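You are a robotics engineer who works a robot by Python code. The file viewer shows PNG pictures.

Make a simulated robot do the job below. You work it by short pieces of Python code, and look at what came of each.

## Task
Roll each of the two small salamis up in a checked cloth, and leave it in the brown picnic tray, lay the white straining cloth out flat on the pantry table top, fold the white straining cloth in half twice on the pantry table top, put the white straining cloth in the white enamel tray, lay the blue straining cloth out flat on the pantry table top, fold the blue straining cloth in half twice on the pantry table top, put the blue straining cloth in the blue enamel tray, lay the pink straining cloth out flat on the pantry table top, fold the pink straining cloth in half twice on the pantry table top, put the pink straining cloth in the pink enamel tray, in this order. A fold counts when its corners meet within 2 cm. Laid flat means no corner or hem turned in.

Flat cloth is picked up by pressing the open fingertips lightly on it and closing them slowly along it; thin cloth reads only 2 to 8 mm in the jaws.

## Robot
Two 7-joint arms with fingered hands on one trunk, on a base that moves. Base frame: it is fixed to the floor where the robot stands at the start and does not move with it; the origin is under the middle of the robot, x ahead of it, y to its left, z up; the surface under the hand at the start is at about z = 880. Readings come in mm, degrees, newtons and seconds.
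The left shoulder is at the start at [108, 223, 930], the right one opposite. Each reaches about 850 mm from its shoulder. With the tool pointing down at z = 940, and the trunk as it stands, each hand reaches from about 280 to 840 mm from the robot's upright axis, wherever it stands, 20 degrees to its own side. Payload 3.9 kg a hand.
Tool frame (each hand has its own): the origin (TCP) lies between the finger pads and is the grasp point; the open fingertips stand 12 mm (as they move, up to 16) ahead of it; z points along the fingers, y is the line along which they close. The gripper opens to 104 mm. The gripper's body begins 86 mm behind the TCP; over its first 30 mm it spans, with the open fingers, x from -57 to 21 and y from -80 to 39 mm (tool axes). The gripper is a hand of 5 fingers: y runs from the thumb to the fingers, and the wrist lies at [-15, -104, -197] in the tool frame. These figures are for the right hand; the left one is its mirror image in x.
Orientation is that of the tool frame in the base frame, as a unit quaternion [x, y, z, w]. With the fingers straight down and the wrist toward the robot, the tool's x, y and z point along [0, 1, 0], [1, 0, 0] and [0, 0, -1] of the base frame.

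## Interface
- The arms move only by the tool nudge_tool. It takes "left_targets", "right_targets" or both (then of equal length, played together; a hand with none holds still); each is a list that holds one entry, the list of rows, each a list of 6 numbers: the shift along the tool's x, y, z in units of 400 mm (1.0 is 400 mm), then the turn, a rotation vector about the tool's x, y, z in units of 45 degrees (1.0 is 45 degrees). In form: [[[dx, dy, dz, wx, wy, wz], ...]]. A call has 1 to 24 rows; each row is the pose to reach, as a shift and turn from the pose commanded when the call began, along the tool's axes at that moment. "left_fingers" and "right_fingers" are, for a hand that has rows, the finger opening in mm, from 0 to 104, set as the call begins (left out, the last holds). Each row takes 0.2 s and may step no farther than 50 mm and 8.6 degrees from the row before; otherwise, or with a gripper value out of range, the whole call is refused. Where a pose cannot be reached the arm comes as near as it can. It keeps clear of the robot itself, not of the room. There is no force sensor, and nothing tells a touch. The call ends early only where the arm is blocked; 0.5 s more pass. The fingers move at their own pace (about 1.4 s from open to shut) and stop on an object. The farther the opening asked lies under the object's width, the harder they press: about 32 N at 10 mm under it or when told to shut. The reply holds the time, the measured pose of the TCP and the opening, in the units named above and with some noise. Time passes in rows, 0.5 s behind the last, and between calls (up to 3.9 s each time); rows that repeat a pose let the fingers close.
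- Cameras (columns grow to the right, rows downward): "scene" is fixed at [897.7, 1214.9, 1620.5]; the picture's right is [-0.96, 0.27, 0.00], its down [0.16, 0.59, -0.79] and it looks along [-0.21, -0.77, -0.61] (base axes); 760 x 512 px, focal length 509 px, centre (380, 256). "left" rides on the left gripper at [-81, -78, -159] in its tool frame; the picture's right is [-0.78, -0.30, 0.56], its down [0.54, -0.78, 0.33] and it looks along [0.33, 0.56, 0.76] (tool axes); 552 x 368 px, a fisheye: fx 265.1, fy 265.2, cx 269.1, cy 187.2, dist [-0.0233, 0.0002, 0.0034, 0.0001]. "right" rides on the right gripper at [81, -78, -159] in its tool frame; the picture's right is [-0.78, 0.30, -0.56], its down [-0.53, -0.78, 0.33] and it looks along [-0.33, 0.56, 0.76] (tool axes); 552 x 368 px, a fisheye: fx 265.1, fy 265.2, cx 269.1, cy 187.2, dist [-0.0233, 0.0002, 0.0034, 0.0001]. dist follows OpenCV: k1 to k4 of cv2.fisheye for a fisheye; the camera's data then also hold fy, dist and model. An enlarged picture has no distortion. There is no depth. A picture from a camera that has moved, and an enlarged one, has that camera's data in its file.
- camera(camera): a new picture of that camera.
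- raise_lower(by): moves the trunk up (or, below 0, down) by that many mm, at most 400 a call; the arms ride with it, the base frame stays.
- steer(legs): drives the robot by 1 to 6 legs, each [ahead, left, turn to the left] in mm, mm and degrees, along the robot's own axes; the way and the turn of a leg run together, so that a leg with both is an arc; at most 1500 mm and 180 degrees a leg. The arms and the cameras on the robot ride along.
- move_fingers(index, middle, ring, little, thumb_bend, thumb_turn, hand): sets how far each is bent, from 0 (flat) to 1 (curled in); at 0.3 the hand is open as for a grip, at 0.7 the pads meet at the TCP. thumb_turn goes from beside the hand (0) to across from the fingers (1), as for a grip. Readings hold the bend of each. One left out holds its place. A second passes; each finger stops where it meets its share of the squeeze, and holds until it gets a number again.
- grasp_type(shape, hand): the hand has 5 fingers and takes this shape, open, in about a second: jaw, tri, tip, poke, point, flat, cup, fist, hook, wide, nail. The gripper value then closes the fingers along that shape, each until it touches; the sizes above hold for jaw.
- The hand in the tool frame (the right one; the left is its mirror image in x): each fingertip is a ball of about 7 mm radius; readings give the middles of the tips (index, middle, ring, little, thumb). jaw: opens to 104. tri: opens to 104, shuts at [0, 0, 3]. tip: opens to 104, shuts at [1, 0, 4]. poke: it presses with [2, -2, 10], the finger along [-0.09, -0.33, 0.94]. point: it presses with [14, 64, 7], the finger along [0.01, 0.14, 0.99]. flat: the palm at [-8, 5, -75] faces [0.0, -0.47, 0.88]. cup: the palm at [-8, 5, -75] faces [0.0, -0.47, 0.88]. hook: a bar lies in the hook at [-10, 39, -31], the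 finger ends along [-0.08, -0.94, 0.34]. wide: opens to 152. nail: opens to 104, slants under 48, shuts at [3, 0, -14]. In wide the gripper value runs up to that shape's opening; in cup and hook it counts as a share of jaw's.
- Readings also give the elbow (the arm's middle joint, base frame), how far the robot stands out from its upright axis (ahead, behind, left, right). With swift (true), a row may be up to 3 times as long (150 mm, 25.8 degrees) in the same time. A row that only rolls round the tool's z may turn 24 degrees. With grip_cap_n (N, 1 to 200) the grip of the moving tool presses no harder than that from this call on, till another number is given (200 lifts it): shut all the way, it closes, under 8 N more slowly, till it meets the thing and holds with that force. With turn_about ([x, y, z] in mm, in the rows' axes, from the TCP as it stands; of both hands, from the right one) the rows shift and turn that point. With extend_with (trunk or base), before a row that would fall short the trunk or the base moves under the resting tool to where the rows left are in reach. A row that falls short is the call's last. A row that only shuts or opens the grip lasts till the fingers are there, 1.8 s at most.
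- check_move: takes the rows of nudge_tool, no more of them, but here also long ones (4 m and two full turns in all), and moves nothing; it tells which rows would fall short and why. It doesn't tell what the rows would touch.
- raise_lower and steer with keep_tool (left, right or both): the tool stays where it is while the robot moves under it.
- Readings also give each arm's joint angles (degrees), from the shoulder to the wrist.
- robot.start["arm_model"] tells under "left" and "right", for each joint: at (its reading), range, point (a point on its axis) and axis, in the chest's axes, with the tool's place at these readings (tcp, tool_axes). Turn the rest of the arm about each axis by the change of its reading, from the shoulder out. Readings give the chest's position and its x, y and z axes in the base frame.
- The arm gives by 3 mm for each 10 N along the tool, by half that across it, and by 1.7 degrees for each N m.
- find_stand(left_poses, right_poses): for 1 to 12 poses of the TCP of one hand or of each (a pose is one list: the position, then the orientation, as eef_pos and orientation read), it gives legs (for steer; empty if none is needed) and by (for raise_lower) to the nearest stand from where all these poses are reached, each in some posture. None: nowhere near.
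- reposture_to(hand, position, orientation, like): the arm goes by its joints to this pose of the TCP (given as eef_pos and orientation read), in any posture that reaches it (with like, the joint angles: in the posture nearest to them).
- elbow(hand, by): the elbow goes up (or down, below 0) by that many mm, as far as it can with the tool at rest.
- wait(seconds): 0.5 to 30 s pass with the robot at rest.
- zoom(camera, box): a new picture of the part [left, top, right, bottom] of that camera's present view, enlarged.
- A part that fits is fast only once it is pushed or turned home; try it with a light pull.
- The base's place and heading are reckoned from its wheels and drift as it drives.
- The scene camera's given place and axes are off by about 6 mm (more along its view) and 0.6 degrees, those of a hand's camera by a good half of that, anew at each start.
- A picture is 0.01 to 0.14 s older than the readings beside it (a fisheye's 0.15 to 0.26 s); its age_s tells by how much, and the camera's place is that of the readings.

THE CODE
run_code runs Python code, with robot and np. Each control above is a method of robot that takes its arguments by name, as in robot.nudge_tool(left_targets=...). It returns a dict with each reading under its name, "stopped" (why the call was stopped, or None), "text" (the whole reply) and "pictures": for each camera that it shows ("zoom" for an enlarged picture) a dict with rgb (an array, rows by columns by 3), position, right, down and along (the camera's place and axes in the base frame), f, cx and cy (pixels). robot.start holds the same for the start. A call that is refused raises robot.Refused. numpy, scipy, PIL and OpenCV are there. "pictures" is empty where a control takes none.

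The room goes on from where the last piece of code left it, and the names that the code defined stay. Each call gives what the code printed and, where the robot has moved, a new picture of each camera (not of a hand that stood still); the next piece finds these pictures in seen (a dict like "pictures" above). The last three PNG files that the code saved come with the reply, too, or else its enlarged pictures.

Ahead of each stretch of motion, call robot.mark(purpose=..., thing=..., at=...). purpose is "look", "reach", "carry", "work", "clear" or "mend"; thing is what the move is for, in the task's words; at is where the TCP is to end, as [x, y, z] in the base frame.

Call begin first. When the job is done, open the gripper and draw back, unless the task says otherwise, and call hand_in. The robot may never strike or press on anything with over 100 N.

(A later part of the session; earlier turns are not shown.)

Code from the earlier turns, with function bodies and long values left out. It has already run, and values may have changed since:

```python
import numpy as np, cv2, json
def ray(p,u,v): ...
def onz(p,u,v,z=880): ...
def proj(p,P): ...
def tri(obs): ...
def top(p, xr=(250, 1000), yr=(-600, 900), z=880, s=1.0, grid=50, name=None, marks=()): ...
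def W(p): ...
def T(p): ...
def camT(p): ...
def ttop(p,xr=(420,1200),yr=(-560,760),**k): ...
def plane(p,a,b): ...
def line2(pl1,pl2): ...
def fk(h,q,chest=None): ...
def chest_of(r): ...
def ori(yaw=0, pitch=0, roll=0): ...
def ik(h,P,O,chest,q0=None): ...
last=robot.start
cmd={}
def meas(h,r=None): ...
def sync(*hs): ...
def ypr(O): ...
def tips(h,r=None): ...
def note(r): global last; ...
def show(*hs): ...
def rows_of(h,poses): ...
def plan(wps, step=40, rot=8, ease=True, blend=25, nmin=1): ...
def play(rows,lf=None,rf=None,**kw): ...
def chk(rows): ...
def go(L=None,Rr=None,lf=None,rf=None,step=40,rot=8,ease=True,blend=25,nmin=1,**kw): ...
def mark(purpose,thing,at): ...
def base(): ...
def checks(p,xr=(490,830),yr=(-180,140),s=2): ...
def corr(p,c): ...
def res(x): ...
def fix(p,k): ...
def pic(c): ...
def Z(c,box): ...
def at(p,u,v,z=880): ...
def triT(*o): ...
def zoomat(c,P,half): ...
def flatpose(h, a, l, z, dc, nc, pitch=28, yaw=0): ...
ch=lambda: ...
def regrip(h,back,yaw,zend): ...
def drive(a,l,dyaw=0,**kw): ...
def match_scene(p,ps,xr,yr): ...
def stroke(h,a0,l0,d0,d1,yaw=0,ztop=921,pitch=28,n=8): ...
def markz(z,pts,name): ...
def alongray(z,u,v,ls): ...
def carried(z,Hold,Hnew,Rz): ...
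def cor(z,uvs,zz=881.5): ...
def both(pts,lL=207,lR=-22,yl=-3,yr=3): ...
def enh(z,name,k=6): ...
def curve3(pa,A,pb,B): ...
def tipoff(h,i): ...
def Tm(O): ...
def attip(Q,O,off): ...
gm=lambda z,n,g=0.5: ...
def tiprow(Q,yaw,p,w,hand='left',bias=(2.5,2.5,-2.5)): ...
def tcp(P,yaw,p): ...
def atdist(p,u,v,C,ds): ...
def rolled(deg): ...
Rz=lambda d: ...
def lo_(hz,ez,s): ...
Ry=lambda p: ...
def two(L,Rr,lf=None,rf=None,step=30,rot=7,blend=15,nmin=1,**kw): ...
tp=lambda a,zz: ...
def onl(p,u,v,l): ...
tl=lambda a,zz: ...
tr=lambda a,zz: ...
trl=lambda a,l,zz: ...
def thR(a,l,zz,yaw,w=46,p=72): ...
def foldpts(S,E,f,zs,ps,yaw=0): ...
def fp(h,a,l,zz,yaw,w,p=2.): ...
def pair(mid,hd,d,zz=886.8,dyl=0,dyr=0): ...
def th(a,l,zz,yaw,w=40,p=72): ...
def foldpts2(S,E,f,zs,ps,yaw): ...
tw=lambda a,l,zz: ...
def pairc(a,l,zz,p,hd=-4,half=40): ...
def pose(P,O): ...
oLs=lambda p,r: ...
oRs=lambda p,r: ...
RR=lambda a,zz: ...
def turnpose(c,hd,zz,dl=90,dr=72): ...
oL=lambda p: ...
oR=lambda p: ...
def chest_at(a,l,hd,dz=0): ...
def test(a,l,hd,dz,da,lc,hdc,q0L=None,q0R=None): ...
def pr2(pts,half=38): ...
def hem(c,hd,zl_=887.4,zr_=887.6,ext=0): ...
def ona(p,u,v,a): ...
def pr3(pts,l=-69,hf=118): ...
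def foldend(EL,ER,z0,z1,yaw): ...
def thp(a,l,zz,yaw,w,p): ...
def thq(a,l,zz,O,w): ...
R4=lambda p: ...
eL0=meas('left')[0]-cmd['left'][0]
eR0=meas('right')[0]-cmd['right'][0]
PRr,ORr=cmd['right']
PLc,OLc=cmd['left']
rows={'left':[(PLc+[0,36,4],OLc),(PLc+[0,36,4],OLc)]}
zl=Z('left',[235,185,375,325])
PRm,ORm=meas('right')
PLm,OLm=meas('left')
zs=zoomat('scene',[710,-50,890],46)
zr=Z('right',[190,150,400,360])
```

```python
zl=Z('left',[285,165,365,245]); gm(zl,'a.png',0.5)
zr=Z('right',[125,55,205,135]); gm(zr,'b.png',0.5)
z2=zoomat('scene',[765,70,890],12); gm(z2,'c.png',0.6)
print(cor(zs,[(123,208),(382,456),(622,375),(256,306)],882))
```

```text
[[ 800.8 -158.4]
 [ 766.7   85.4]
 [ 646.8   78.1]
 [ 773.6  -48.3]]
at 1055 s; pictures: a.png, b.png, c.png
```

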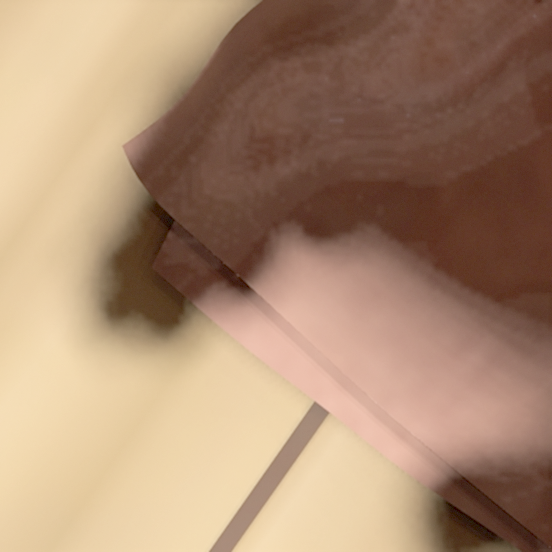

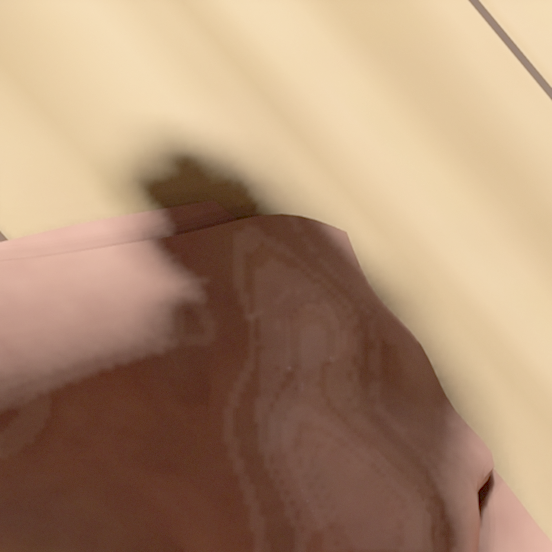

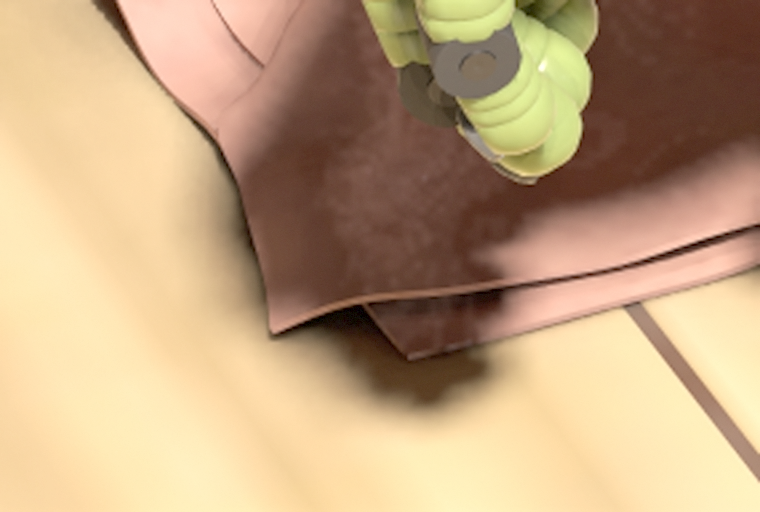

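```python
a1=triT((zl,123,147),(zr,346,232)); a2=triT((zl,152,266),(zr,214,202)); print(a1,a2,np.linalg.norm(a1[0]-a2[0]))
print(cor(z2,[(273,334),(410,359)],882))
z4=zoomat('scene',[790,-150,890],12); gm(z4,'c.png',0.8)
zl2=zoomat('left',[790,-150,888],22); gm(zl2,'a.png',0.7)
zm=zoomat('scene',[770,-45,890],14); gm(zm,'b.png',0.8)
```

```text
(array([786.7,  71.9, 879.4]), [2.0, 2.0]) (array([769.6,  85. , 877.7]), [1.8, 1.8]) 21.608100332976992
[[783.3  70.8]
 [767.3  85.9]]
at 1055 s; pictures: c.png, a.png, b.png
```

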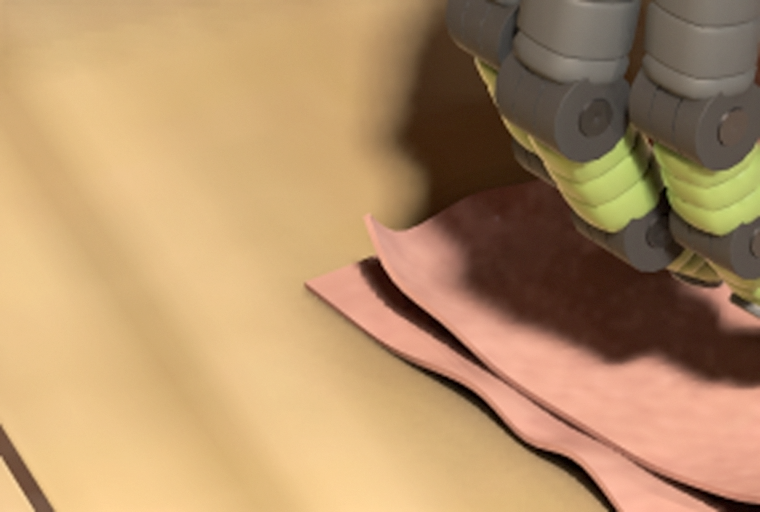

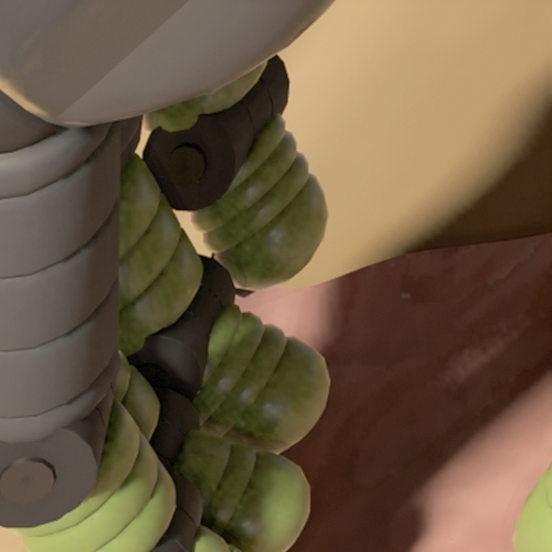

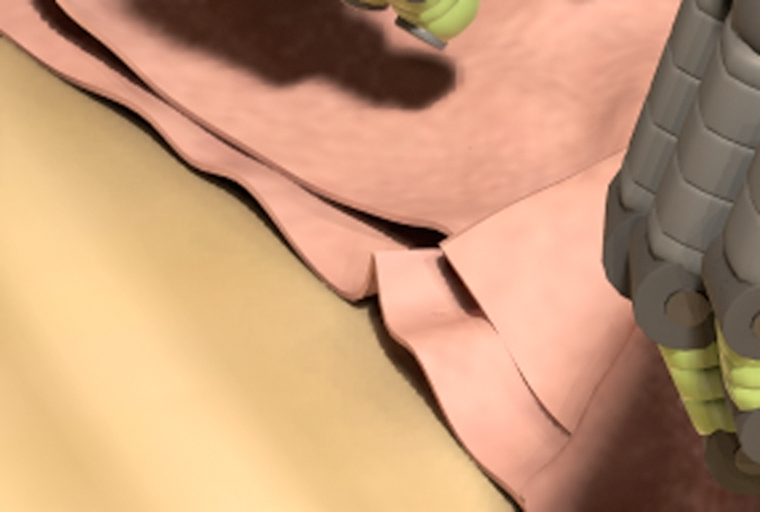

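```python
BL=np.array([4.8,6.3,0]); BR=np.array([4.5,0.3,2.2])
Oa=ori(-15,7)
mark('mend','pink straining cloth',[792,72,895])
PRh=np.array([740,-112,920.])
two([thq(760,80,925,ori(-20,5),30),thq(779,63,900,Oa,30),thq(779,63,887.6,Oa,30)],[((735,-105,930),ori(45,2.5)),(PRh+[0,0,5],ori(78,2.5)),(PRh,ori(92,2.5))],rf=30,step=20,blend=3)
print(tips('left')[4].round(1))
two([thq(777,72,887.6,Oa,30),thq(771,78,888.2,Oa,30)],None,step=7,blend=2)
show(); print(tips('left')[4].round(1))
z2=zoomat('scene',[760,70,890],16); gm(z2,'c.png',0.7)
zl=Z('left',[245,205,345,305]); gm(zl,'a.png',0.6)
```

```text
right hand would fall short: row 11, 12 (row 11: the arm is stretched; short by 3.0 mm and 7.0 degrees; the last pose is in reach with the trunk moved by -100.0 mm; with extend_with the robot looks for a place from which the rows are in reach)
left fingertips at the last pose, as now bent (base frame): [[794.0, 208.0, 891.0], [795.0, 225.0, 892.0], [796.0, 242.0, 896.0], [799.0, 256.0, 908.0], [750.0, 218.0, 887.0]]
right fingertips at the last pose, as now bent (base frame): [[738.0, 55.0, 917.0], [754.0, 59.0, 917.0], [770.0, 63.0, 921.0], [784.0, 67.0, 933.0], [752.0, 19.0, 916.0]]
Traceback (most recent call last):
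  File "code468", line 5, in <module>
    two([thq(760,80,925,ori(-20,5),30),thq(779,63,900,Oa,30),thq(779,63,887.6,Oa,30)],[((735,-105,930),ori(45,2.5)),(PRh+[0,0,5],ori(78,2.5)),(PRh,ori(92,2.5))],rf=30,step=20,blend=3)
    ~~~^^^^^^^^^^^^^^^^^^^^^^^^^^^^^^^^^^^^^^^^^^^^^^^^^^^^^^^^^^^^^^^^^^^^^^^^^^^^^^^^^^^^^^^^^^^^^^^^^^^^^^^^^^^^^^^^^^^^^^^^^^^^^^^^^^^^^^^^^^^^^^^^^^^^^^^^^^^^^^^^^^^^^^^^^^^^^^^^
  File "code236", line 9, in two
    if not t.startswith('every'): print(t[:700]); raise RuntimeError('not in reach')
                                                  ^^^^^^^^^^^^^^^^^^^^^^^^^^^^^^^^^^
RuntimeError: not in reach
at 1055 s; pictures: scene
```

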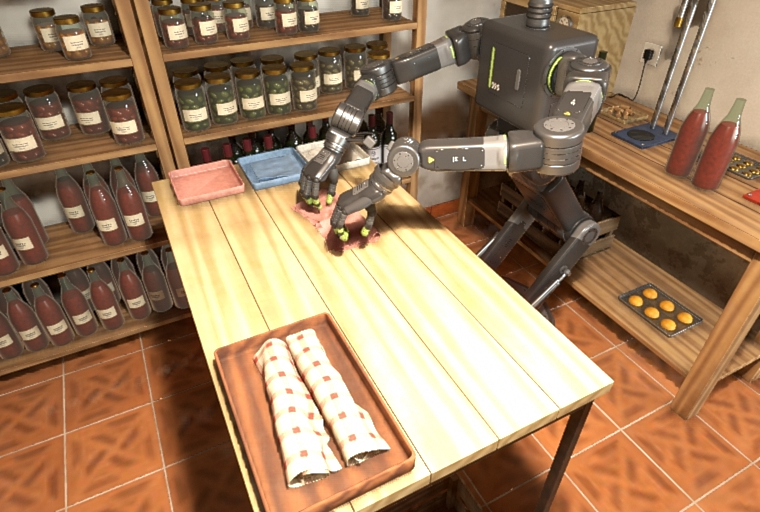

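```python
c=ch()
for yaw,a,l in [(92,725,-112),(85,730,-112),(80,735,-112),(75,738,-112),(70,740,-112)]:
    q,e,el=ik('right',np.array([a,l,892.]),ori(yaw,2.5),c,[70,15,-70,50,80,-30,-40]); print(yaw,a,q.round(),round(e,1),el.round())
for yaw in [-11,-20,-30,-38]:
    q,e,el=ik('right',np.array([516,-78,892.]),ori(yaw,2.5),c,[60,25,-85,115,15,-100,100]); print(yaw,q.round(),round(e,1),el.round())
for yaw,a,l in [(-81,678,-78),(-85,678,-78),(12,716,38)]:
    q,e,el=ik('left',np.array([a,l,892.]),ori(yaw,2),c,[75,10,-75,50,90,-50,-50]); print('L',yaw,q.round(),round(e,1),el.round())
```

```text
92 725 [ 78.  -5. -58.   7.  96. -75. -89.] 8.1 [ 437. -267. 1145.]
85 730 [ 78.  -5. -58.   7.  95. -72. -83.] 2.3 [ 437. -267. 1145.]
80 735 [ 76.  -1. -60.  15.  95. -69. -75.] 0.0 [ 437. -285. 1133.]
75 738 [ 74.   3. -63.  26.  95. -65. -65.] 0.0 [ 435. -310. 1121.]
70 740 [ 73.   6. -66.  33.  94. -61. -56.] 0.0 [ 432. -328. 1115.]
-11 [  61.   14.  -84.  111.   23. -105.   96.] 0.0 [ 400. -373. 1052.]
-20 [  60.   11.  -83.  108.   22. -111.  101.] 0.0 [ 399. -354. 1044.]
-30 [  68.    8.  -90.  104.   33. -113.  118.] 0.0 [ 420. -337. 1083.]
-38 [  74.    6.  -96.  100.   42. -113.  129.] 0.0 [ 432. -322. 1111.]
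L -81 [ 71.  14. -73.  53.  98. -61. -53.] 0.0 [ 422.  199. 1106.]
L -85 [ 71.  13. -72.  50. 100. -64. -59.] 0.0 [ 424.  190. 1107.]
L 12 [ 59.  21. -62.  78.  24. -78.  61.] 0.0 [ 387.  239. 1055.]
at 1055 s; pictures: none, as the robot has not moved
```

```python
PRh=np.array([737,-112,920.])
two([thq(760,80,925,ori(-20,5),30),thq(779,63,900,Oa,30),thq(779,63,887.6,Oa,30)],[((735,-105,930),ori(42,2.5)),(PRh+[0,0,5],ori(66,2.5)),(PRh,ori(76,2.5))],rf=30,step=20,blend=3)
print(tips('left')[4].round(1))
two([thq(777,72,887.6,Oa,30),thq(771,78,888.2,Oa,30)],None,step=7,blend=2)
show(); print(tips('left')[4].round(1))
z2=zoomat('scene',[760,70,890],16); gm(z2,'c.png',0.7)
zl=Z('left',[245,205,345,305]); gm(zl,'a.png',0.6)
```

```text
[778.1  61.4 888.9]
left P [792.7  70.9 896. ] ypr [-15.8   6.9   0.7] err [5.3 4.9 2.3] w 27.6 elb [ 414.  264. 1153.] q [80, 26, -94, 59, 64, -37, 29]
right P [ 738.1 -111.6  918.4] ypr [75.6  2.6 -0. ] err [5.6 0.7 0.6] w 29.7 elb [ 437. -327. 1132.] q [75, 6, -65, 32, 96, -66, -60]
[772.8  76.2 890.4]
at 1058 s; pictures: scene, right, left, c.png, a.png
```

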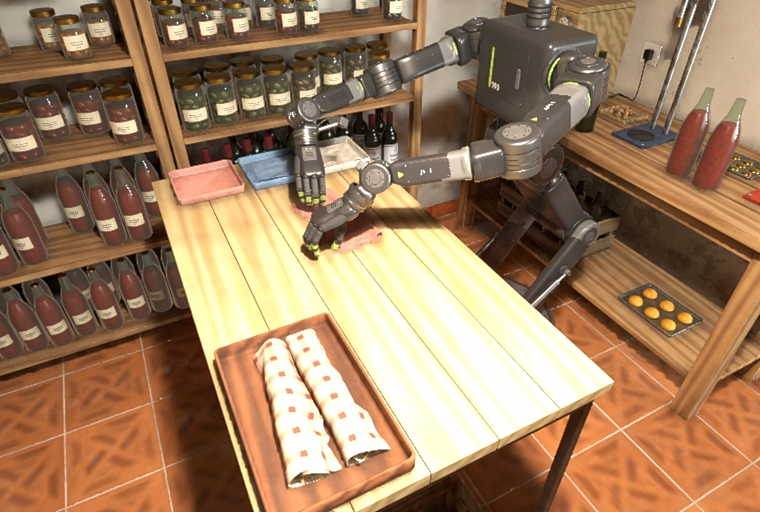

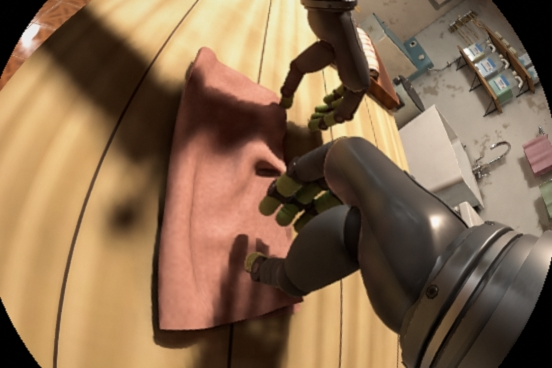

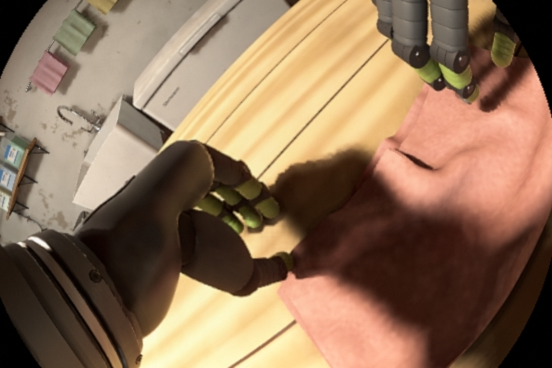

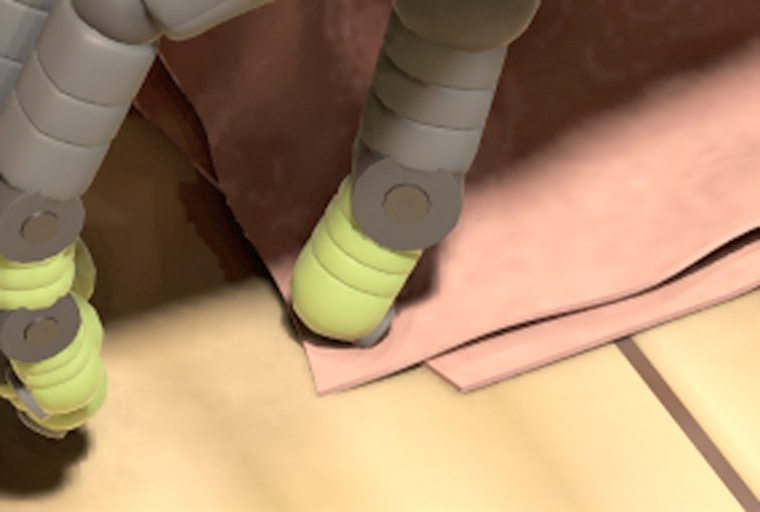

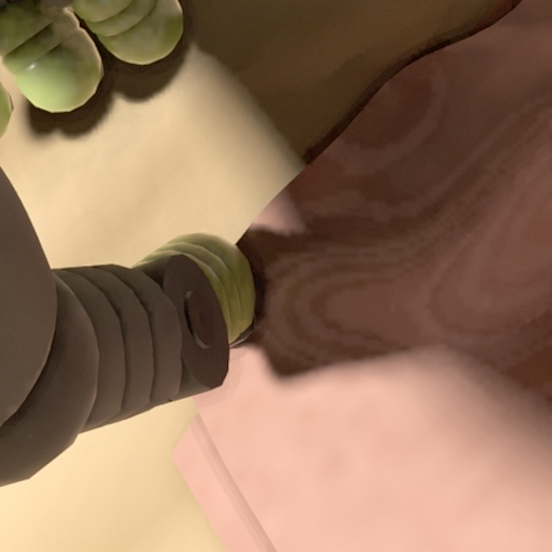

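```python
print(cor(z2,[(318,394),(462,392),(430,362),(760,290),(215,185)],882))
zs=zoomat('scene',[710,-40,890],46); gm(zs,'c.png',0.8)
zr=Z('right',[140,20,340,350]); gm(zr,'b.png',0.7)
```

```text
[[778.1  88. ]
 [758.7  97.2]
 [760.   88.2]
 [708.   94.1]
 [771.7  31.1]]
at 1058 s; pictures: c.png, b.png
```

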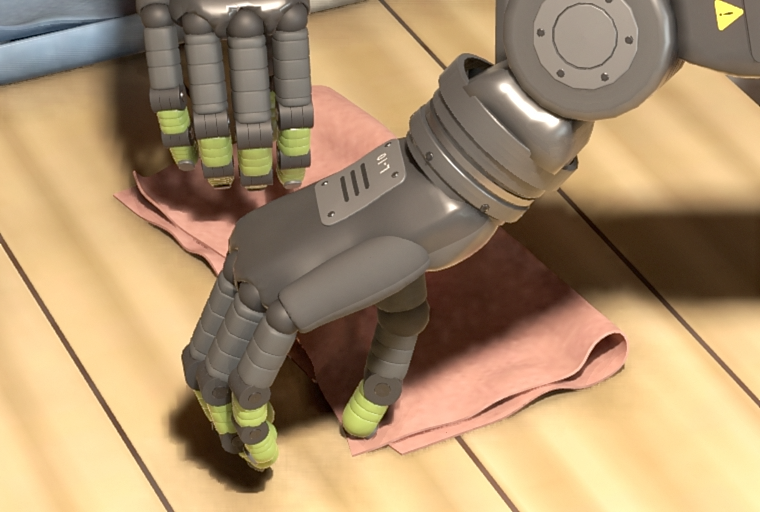

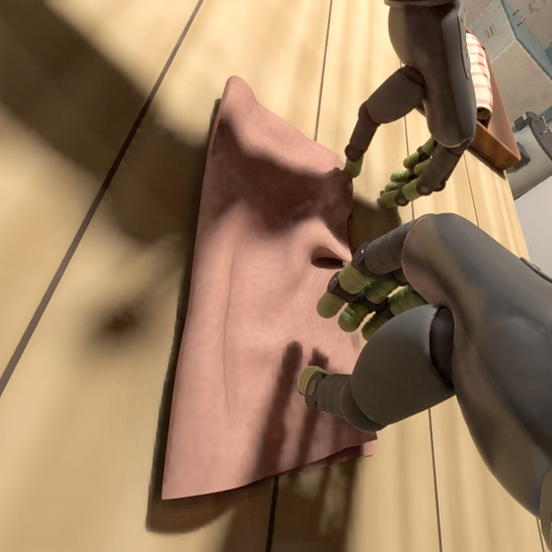

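```python
def ixp(a,l,zz,yaw,w,p):
    O=ori(yaw,p); return (np.array([a,l,zz])-O@np.array([-6,w/2+7.3,3.8]),O)
BL=np.array([5,5.8,0.3])
PLm,OLm=meas('left')
mark('mend','pink straining cloth',[722,85,892])
two([(PLm+[0,0,16],OLm),ixp(752,93,905,29,46,-0.5),ixp(749,94,896,29,46,-0.5)],None,lf=46,step=18,blend=5)
show('left'); print(tips('left').round(1))
z2=zoomat('scene',[735,80,890],18); gm(z2,'c.png',0.7)
zl=Z('left',[215,170,365,320]); gm(zl,'a.png',0.6)
```

```text
left P [718.9  86.6 900.6] ypr [28.4 -0.   1.1] err [4.3 7.8 0.8] w 45.1 elb [ 417.  261. 1161.] q [82, 26, -95, 76, 46, -75, 87]
[[746.8  94.8 896.3]
 [740.  110.6 896.9]
 [731.  126.2 900.2]
 [727.8 138.6 913.5]
 [691.6  71.9 897.1]]
at 1061 s; pictures: scene, left, c.png, a.png
```

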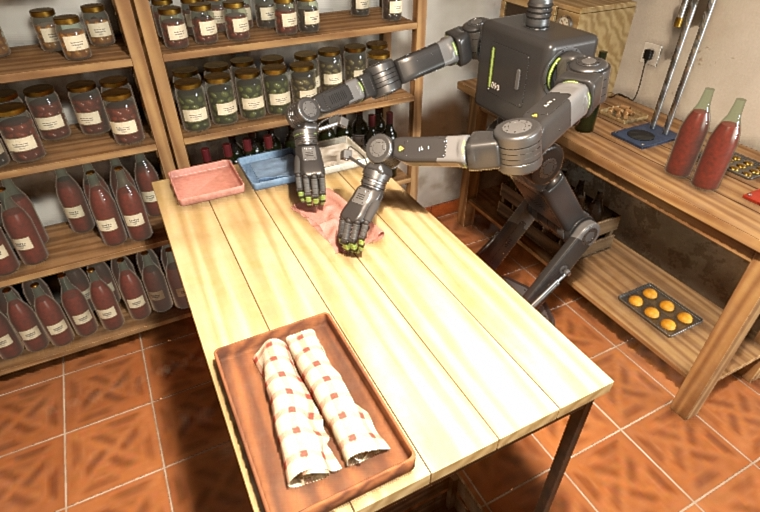

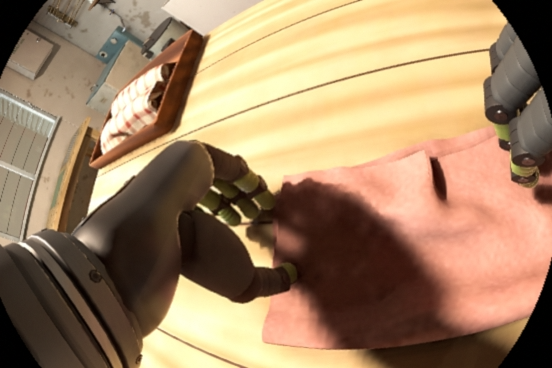

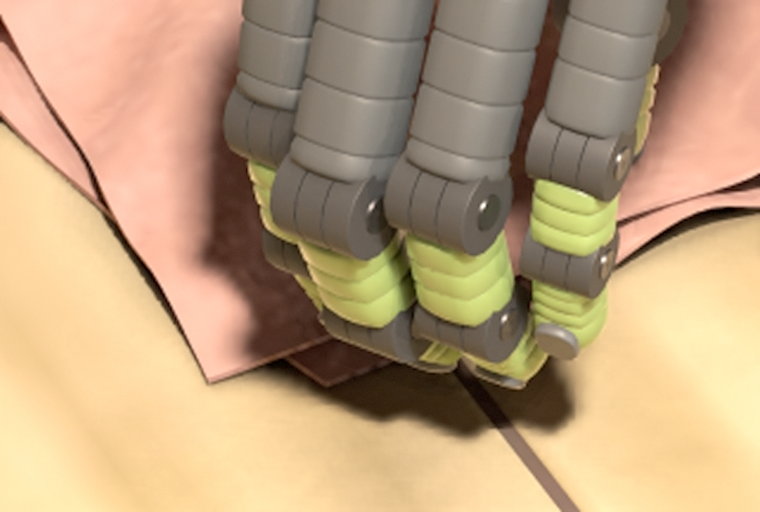

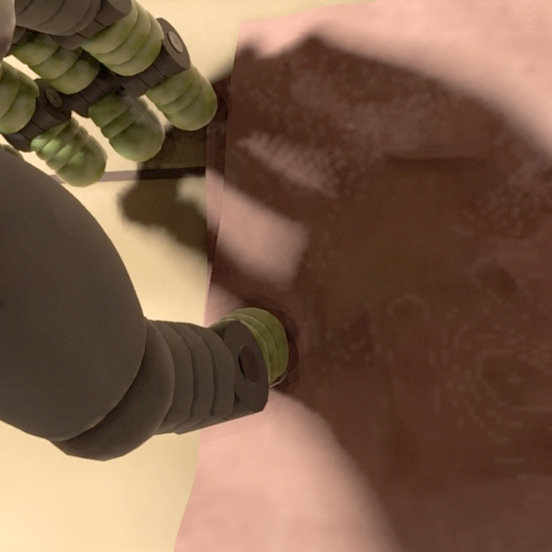

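```python
print('top edge',cor(zl,[(240,22),(228,120),(221,200)],884),'low edge',cor(zl,[(207,140),(206,200),(207,260)],882))
print(proj(camT(zl),tips('left')[0]), proj(camT(zl),tips('left')[4]))
print(cor(z2,[(210,383),(328,388),(283,360)],882))
```

```text
top edge [[771.5  88.6]
 [744.9  89.6]
 [724.5  89.5]] low edge [[740.5  96.9]
 [724.9  95.4]
 [710.1  93.4]]
[184.38229063 101.06863887] [242.87383996 343.51191239]
[[771.1  90.2]
 [753.9 100.5]
 [757.6  89.8]]
at 1061 s; pictures: none, as the robot has not moved
```

```python
BL=np.array([4.3,7.8,0.8])
two([ixp(746,96,887.3,29,46,-1.0)],None,step=8)
print(tips('left').round(1))
two([ixp(746,96,887.3,16.5,61,-0.9)],None,lf=61,step=8,rot=4)
show('left'); print(tips('left').round(1))
z2=zoomat('scene',[735,80,890],18); gm(z2,'c.png',0.7)
zl=Z('left',[215,150,385,320]); gm(zl,'a.png',0.6)
```

```text
[[745.   95.6 888.9]
 [738.3 111.4 889.4]
 [729.3 127.1 892.5]
 [726.2 139.7 905.7]
 [689.8  72.9 890.1]]
left P [710.1  89.8 892.9] ypr [16.  -0.5  0.9] err [6.3 6.6 2. ] w 47.2 elb [ 402.  289. 1158.] q [81, 32, -95, 81, 46, -67, 78]
[[740.8  93.1 889.1]
 [737.5 109.1 890. ]
 [732.5 125.3 891.5]
 [729.9 138.7 905.1]
 [684.3  81.3 891.2]]
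at 1064 s; pictures: scene, left, c.png, a.png
```

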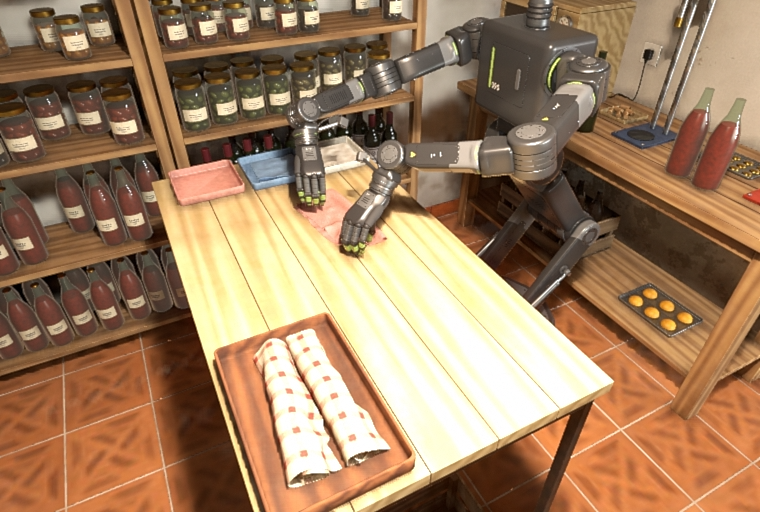

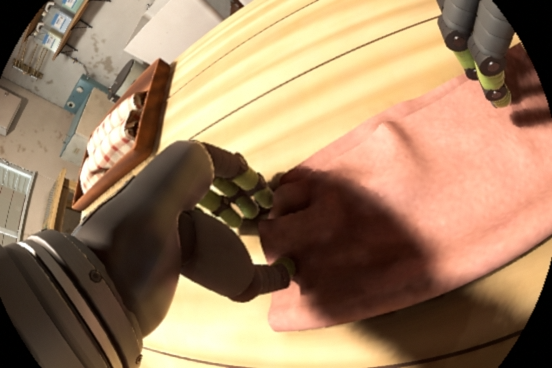

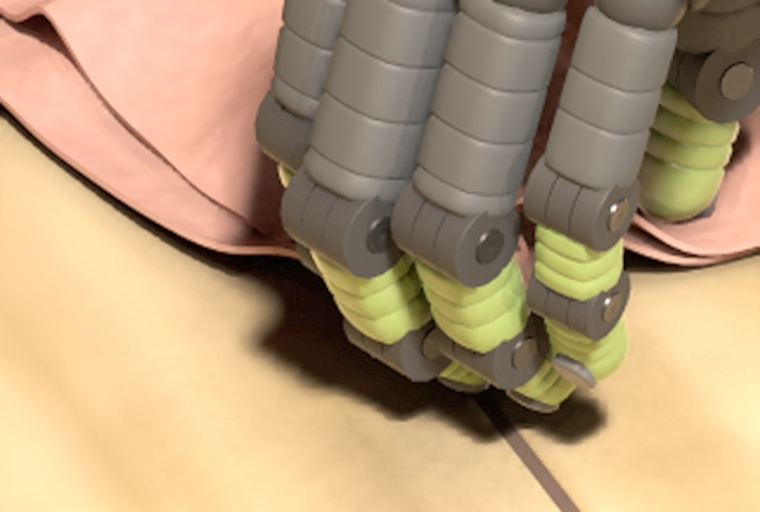

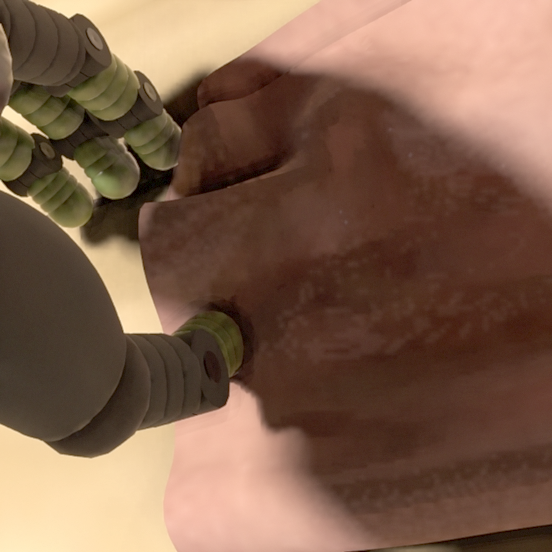

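```python
PLm,OLm=meas('left')
two([(PLm+[0,0,12],OLm),(PLm+[-10,0,40],ori(10,2))],None,step=16,blend=3)
show('left')
z2=zoomat('scene',[735,70,890],20); gm(z2,'c.png',0.7)
zl=Z('left',[235,150,385,300]); gm(zl,'a.png',0.6)
zr=zoomat('right',[735,80,885],35); gm(zr,'b.png',0.6)
```

```text
left P [702.   89.7 932.2] ypr [9.5 2.1 1.3] err [6.2 7.7 0.1] w 62.1 elb [ 393.  310. 1180.] q [85, 36, -96, 89, 47, -67, 74]
at 1065 s; pictures: scene, left, c.png, a.png, b.png
```

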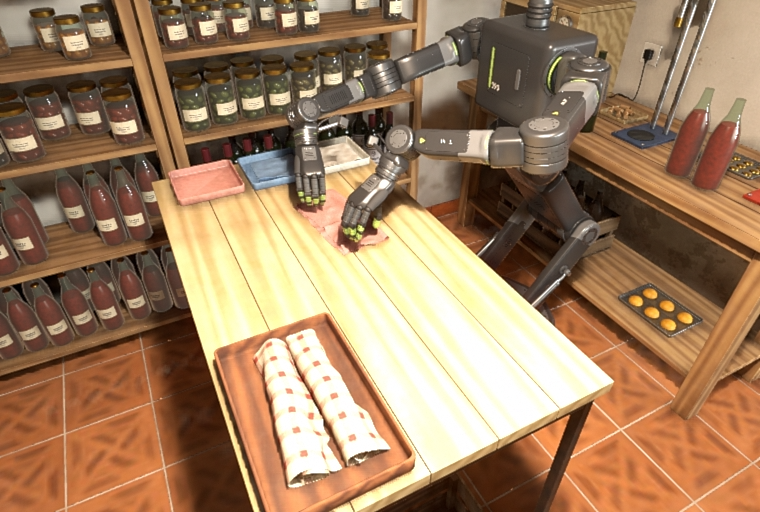

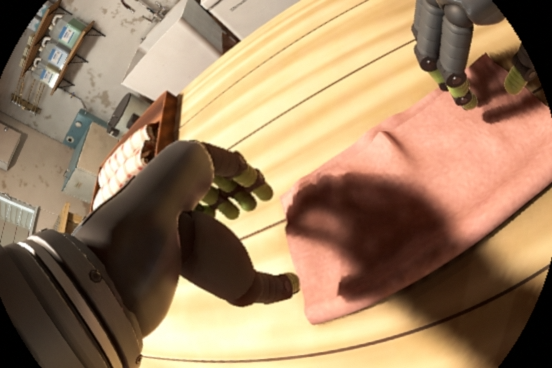

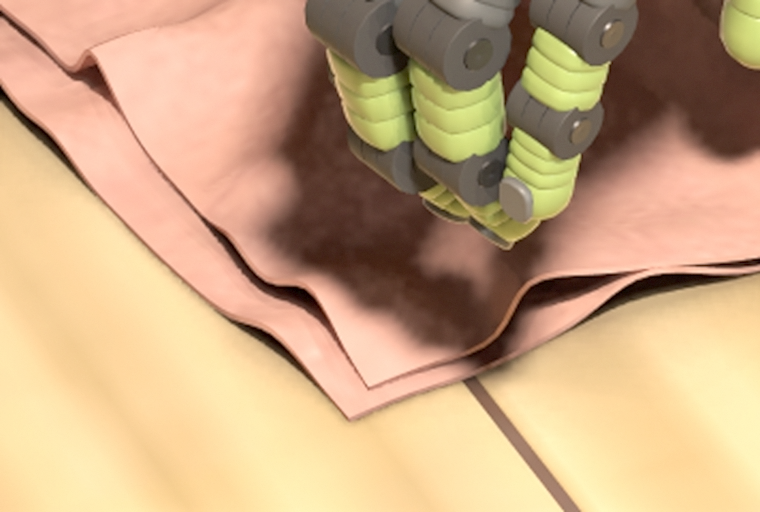

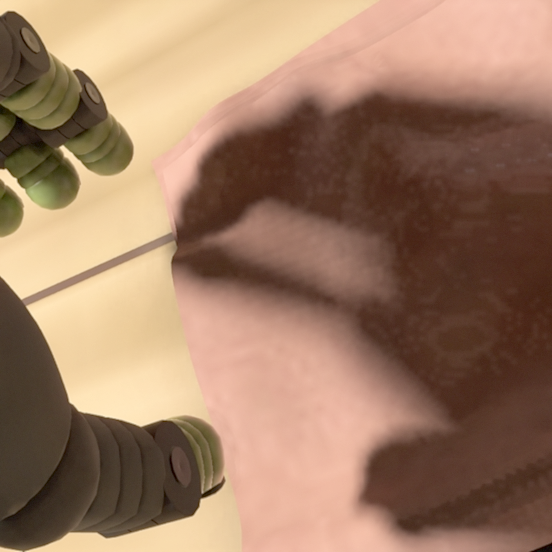

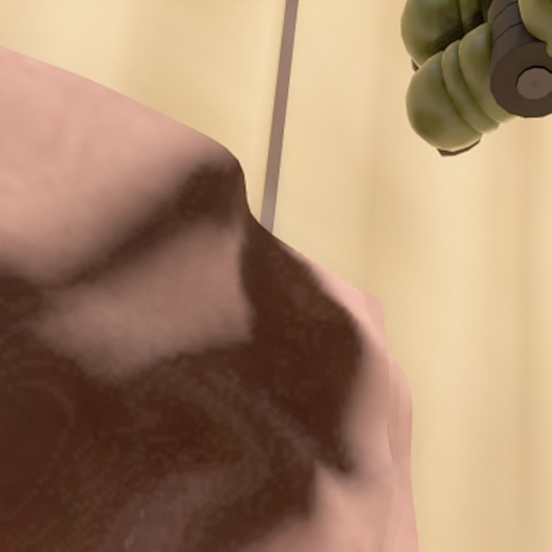

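```python
print(cor(z2,[(368,386),(351,420)],883))
zs=zoomat('scene',[700,-40,890],48); gm(zs,'c.png',0.8)
pr=pic('right'); pl=pic('left')
from PIL import Image
I1=ttop(pr,xr=(580,850),yr=(-240,150),s=1.8,z=885); I2=ttop(pl,xr=(580,850),yr=(-240,150),s=1.8,z=885)
I1.save('a.png'); I2.save('b.png')
```

```text
[[750.2  98. ]
 [757.2 106.2]]
at 1065 s; pictures: c.png, a.png, b.png
```

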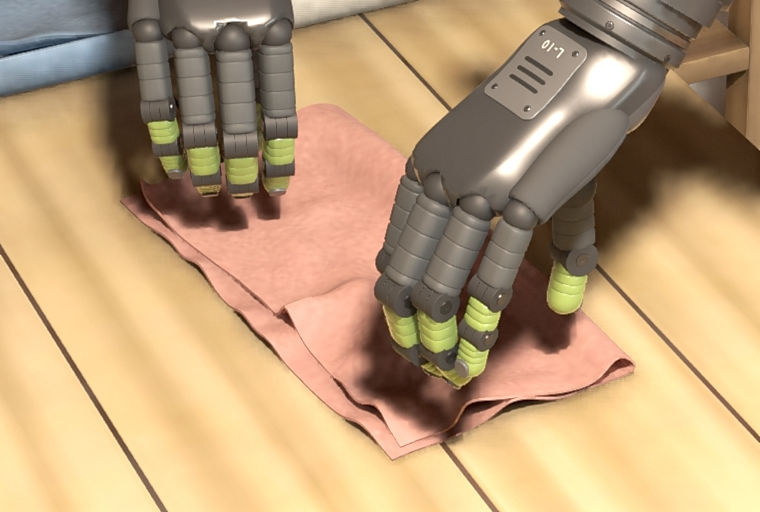

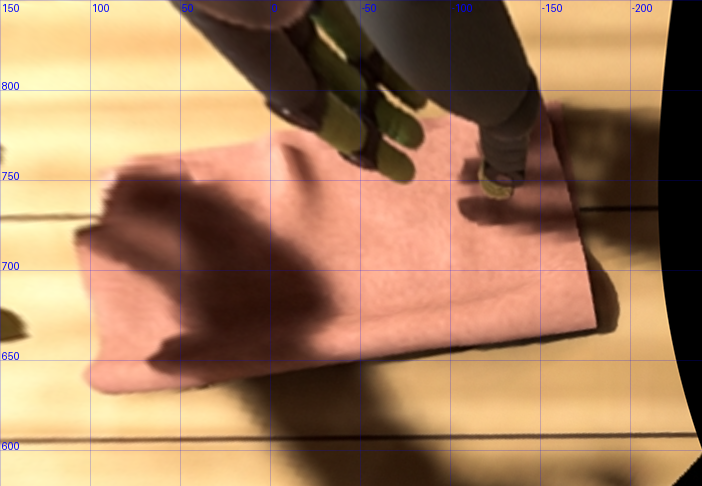

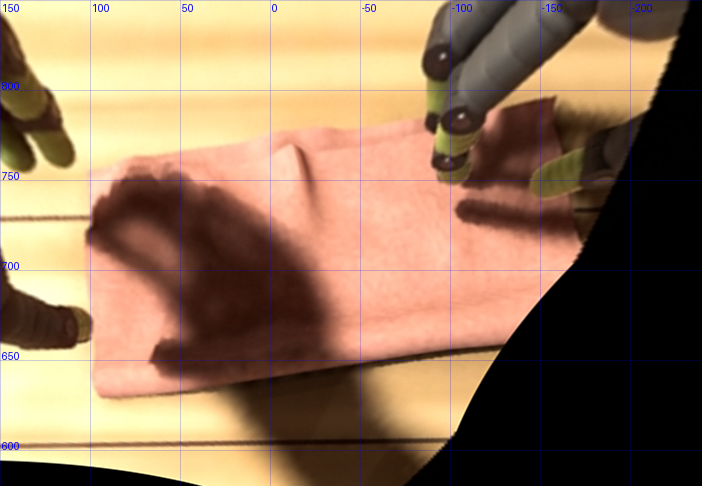

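```python
zr=Z('right',[260,270,330,340]); gm(zr,'b.png',0.6)
zl=Z('left',[460,30,520,90]); gm(zl,'a.png',0.6)
z4=zoomat('scene',[790,-150,890],12); gm(z4,'c.png',0.8)
```

```text
at 1065 s; pictures: b.png, a.png, c.png
```

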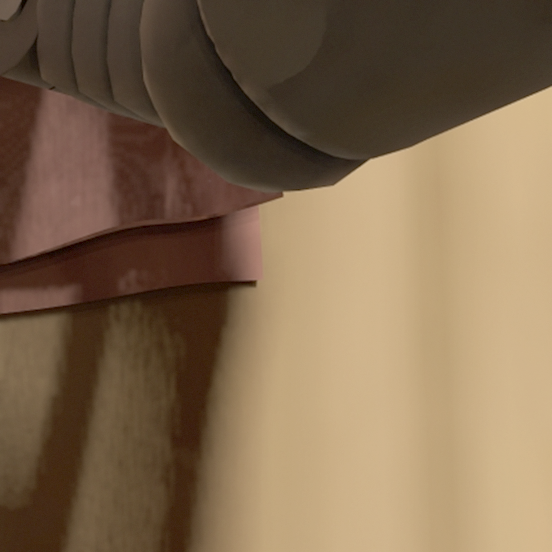

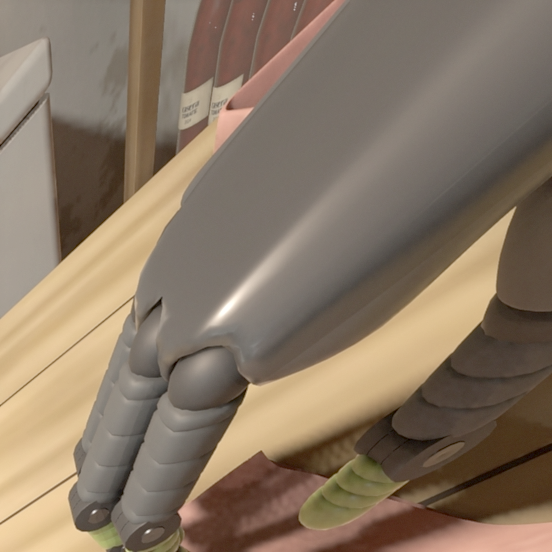

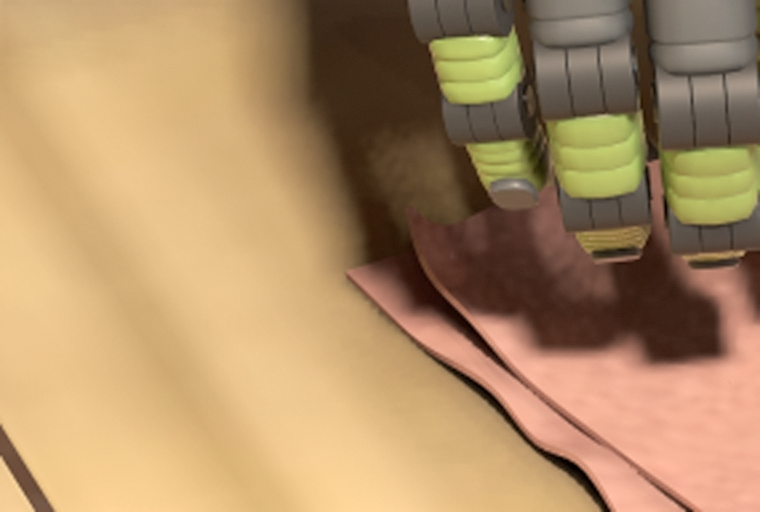

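```python
t1=triT((zr,283,196),(z4,410,207)); t2=triT((zr,257,281),(z4,346,273)); t3=triT((zr,283,196),(zl,262,451)); print(t1,t2,t3,np.linalg.norm(t1[0]-t2[0]))
```

```text
(array([ 785.1, -151.9,  898.4]), [2.1, 2.1]) (array([ 794.5, -161.4,  882.5]), [1.7, 1.7]) (array([ 788.8, -152.5,  895. ]), [1.1, 1.1]) 20.770652372999717
at 1065 s; pictures: none, as the robot has not moved
```

```python
BL=np.array([5.5,7.5,0.3]); BR=np.array([5,0.6,1.8])
PLp,OLp=np.array([708,55,887.6+3.6]),ori(17,2)
Pd,Od=fp('right',771,-128,889.6,32,24,-4)
mark('work','pink straining cloth',Pd+[5,-16,0])
two([(PLp+[0,10,22],OLp),(PLp+[0,0,8],OLp),(PLp,OLp)],[(Pd+[-5,0,28],ori(50,0)),(Pd+[0,0,12],Od),(Pd,Od)],lf=50,rf=24,step=16,blend=3)
print(tips('left').round(1),tips('right').round(1))
two(None,[(Pd+[5,-17,0],Od)],step=7)
show(); print(tips('right').round(1))
z4=zoomat('scene',[780,-130,890],22); gm(z4,'c.png',0.8)
zr=Z('right',[190,130,350,290]); gm(zr,'b.png',0.6)
```

```text
[[742.2  58.2 891.6]
 [735.1  74.3 891.9]
 [731.2  90.5 894.3]
 [728.7 104.8 908.2]
 [676.4  46.5 889.5]] [[ 764.7 -122.1  890.1]
 [ 774.  -134.9  890.3]
 [ 781.8 -148.7  894.6]
 [ 794.  -159.2  906.5]
 [ 736.  -145.6  894.7]]
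left P [708.4  55.4 894.3] ypr [16.4  2.   1.2] err [5.9 7.9 3.4] w 50.4 elb [ 413.  266. 1156.] q [81, 27, -97, 81, 43, -70, 83]
right P [ 756.2 -153.3  895.1] ypr [31.8 -4.1 -0. ] err [2.8 0.3 1.9] w 25.0 elb [ 431. -374. 1126.] q [75, 14, -79, 51, 71, -53, 5]
[[ 768.8 -139.6  889.4]
 [ 778.2 -152.4  889.6]
 [ 786.1 -166.2  893.9]
 [ 798.3 -176.7  905.8]
 [ 740.2 -163.3  894. ]]
at 1069 s; pictures: scene, right, left, c.png, b.png
```

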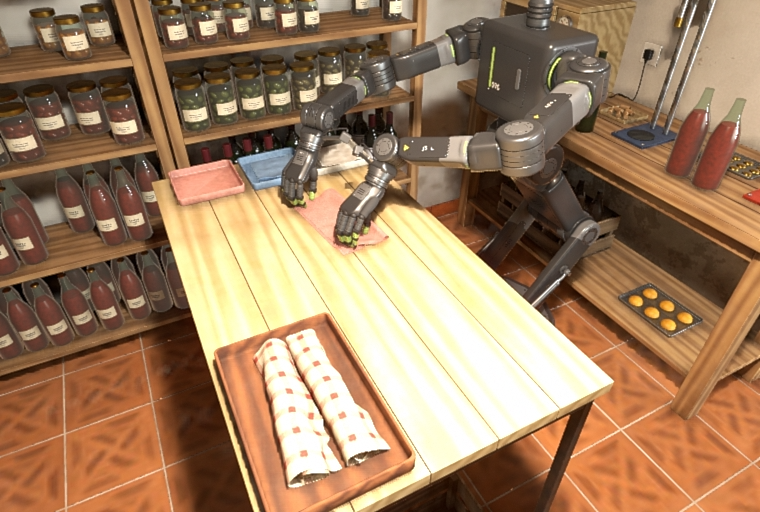

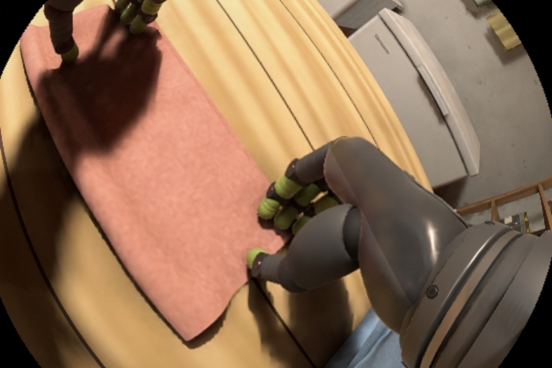

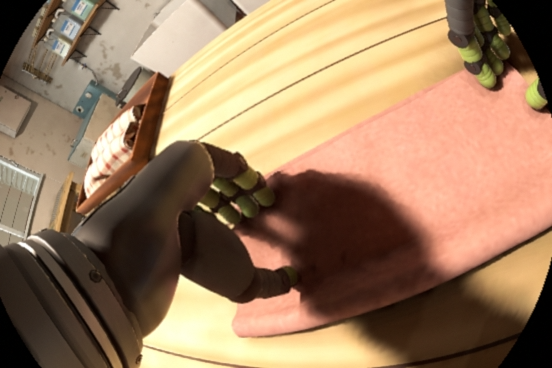

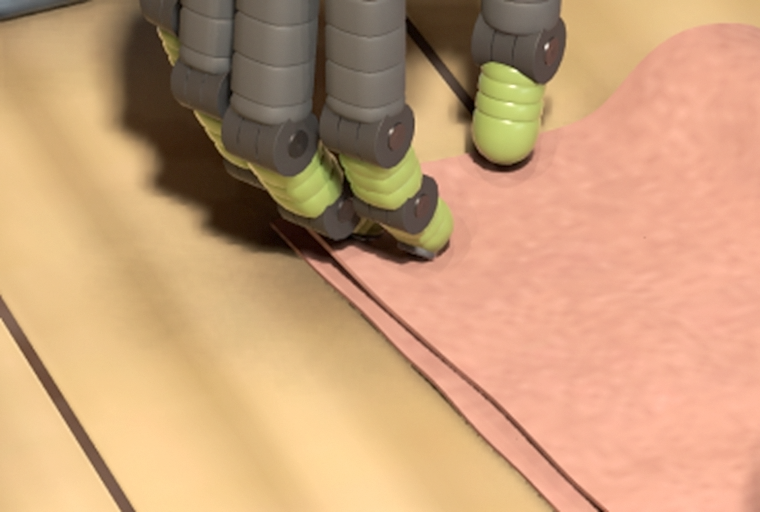

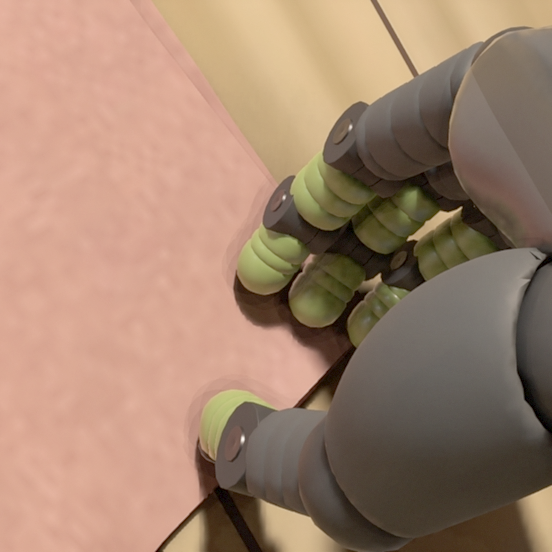

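```python
PLm,OLm=meas('left'); PRm,ORm=meas('right')
mark('clear','pink straining cloth',[725,-108,930])
two([(PLm+[0,0,14],OLm),(PLm+[-8,0,30],OLm)],[(PRm+[0,0,22],ORm),((725,-108,930),ori(78,2.5))],rf=30,step=20,blend=4)
show()
zs=zoomat('scene',[700,-40,890],48); gm(zs,'c.png',0.8)
zr=Z('right',[260,250,350,340]); gm(zr,'b.png',0.6)
pr=pic('right'); pl=pic('left')
I1=ttop(pr,xr=(580,850),yr=(-240,150),s=1.4,z=885); I2=ttop(pl,xr=(580,850),yr=(-240,150),s=1.4,z=885)
Image.fromarray(np.vstack([np.asarray(I1),np.asarray(I2)])).save('a.png')
z4=zoomat('scene',[790,-160,890],12); z2=zoomat('scene',[750,95,890],12)
```

```text
left P [698.7  55.4 923.6] ypr [15.6  1.9  2.1] err [ 3.8  7.5 -0.4] w 50.6 elb [ 409.  274. 1172.] q [84, 28, -96, 86, 44, -74, 82]
right P [ 724.4 -107.1  930.5] ypr [77.7  2.7  0. ] err [4.4 1.5 2.3] w 30.8 elb [ 435. -343. 1129.] q [75, 9, -66, 40, 96, -66, -57]
at 1071 s; pictures: scene, right, left, c.png, b.png, a.png
```

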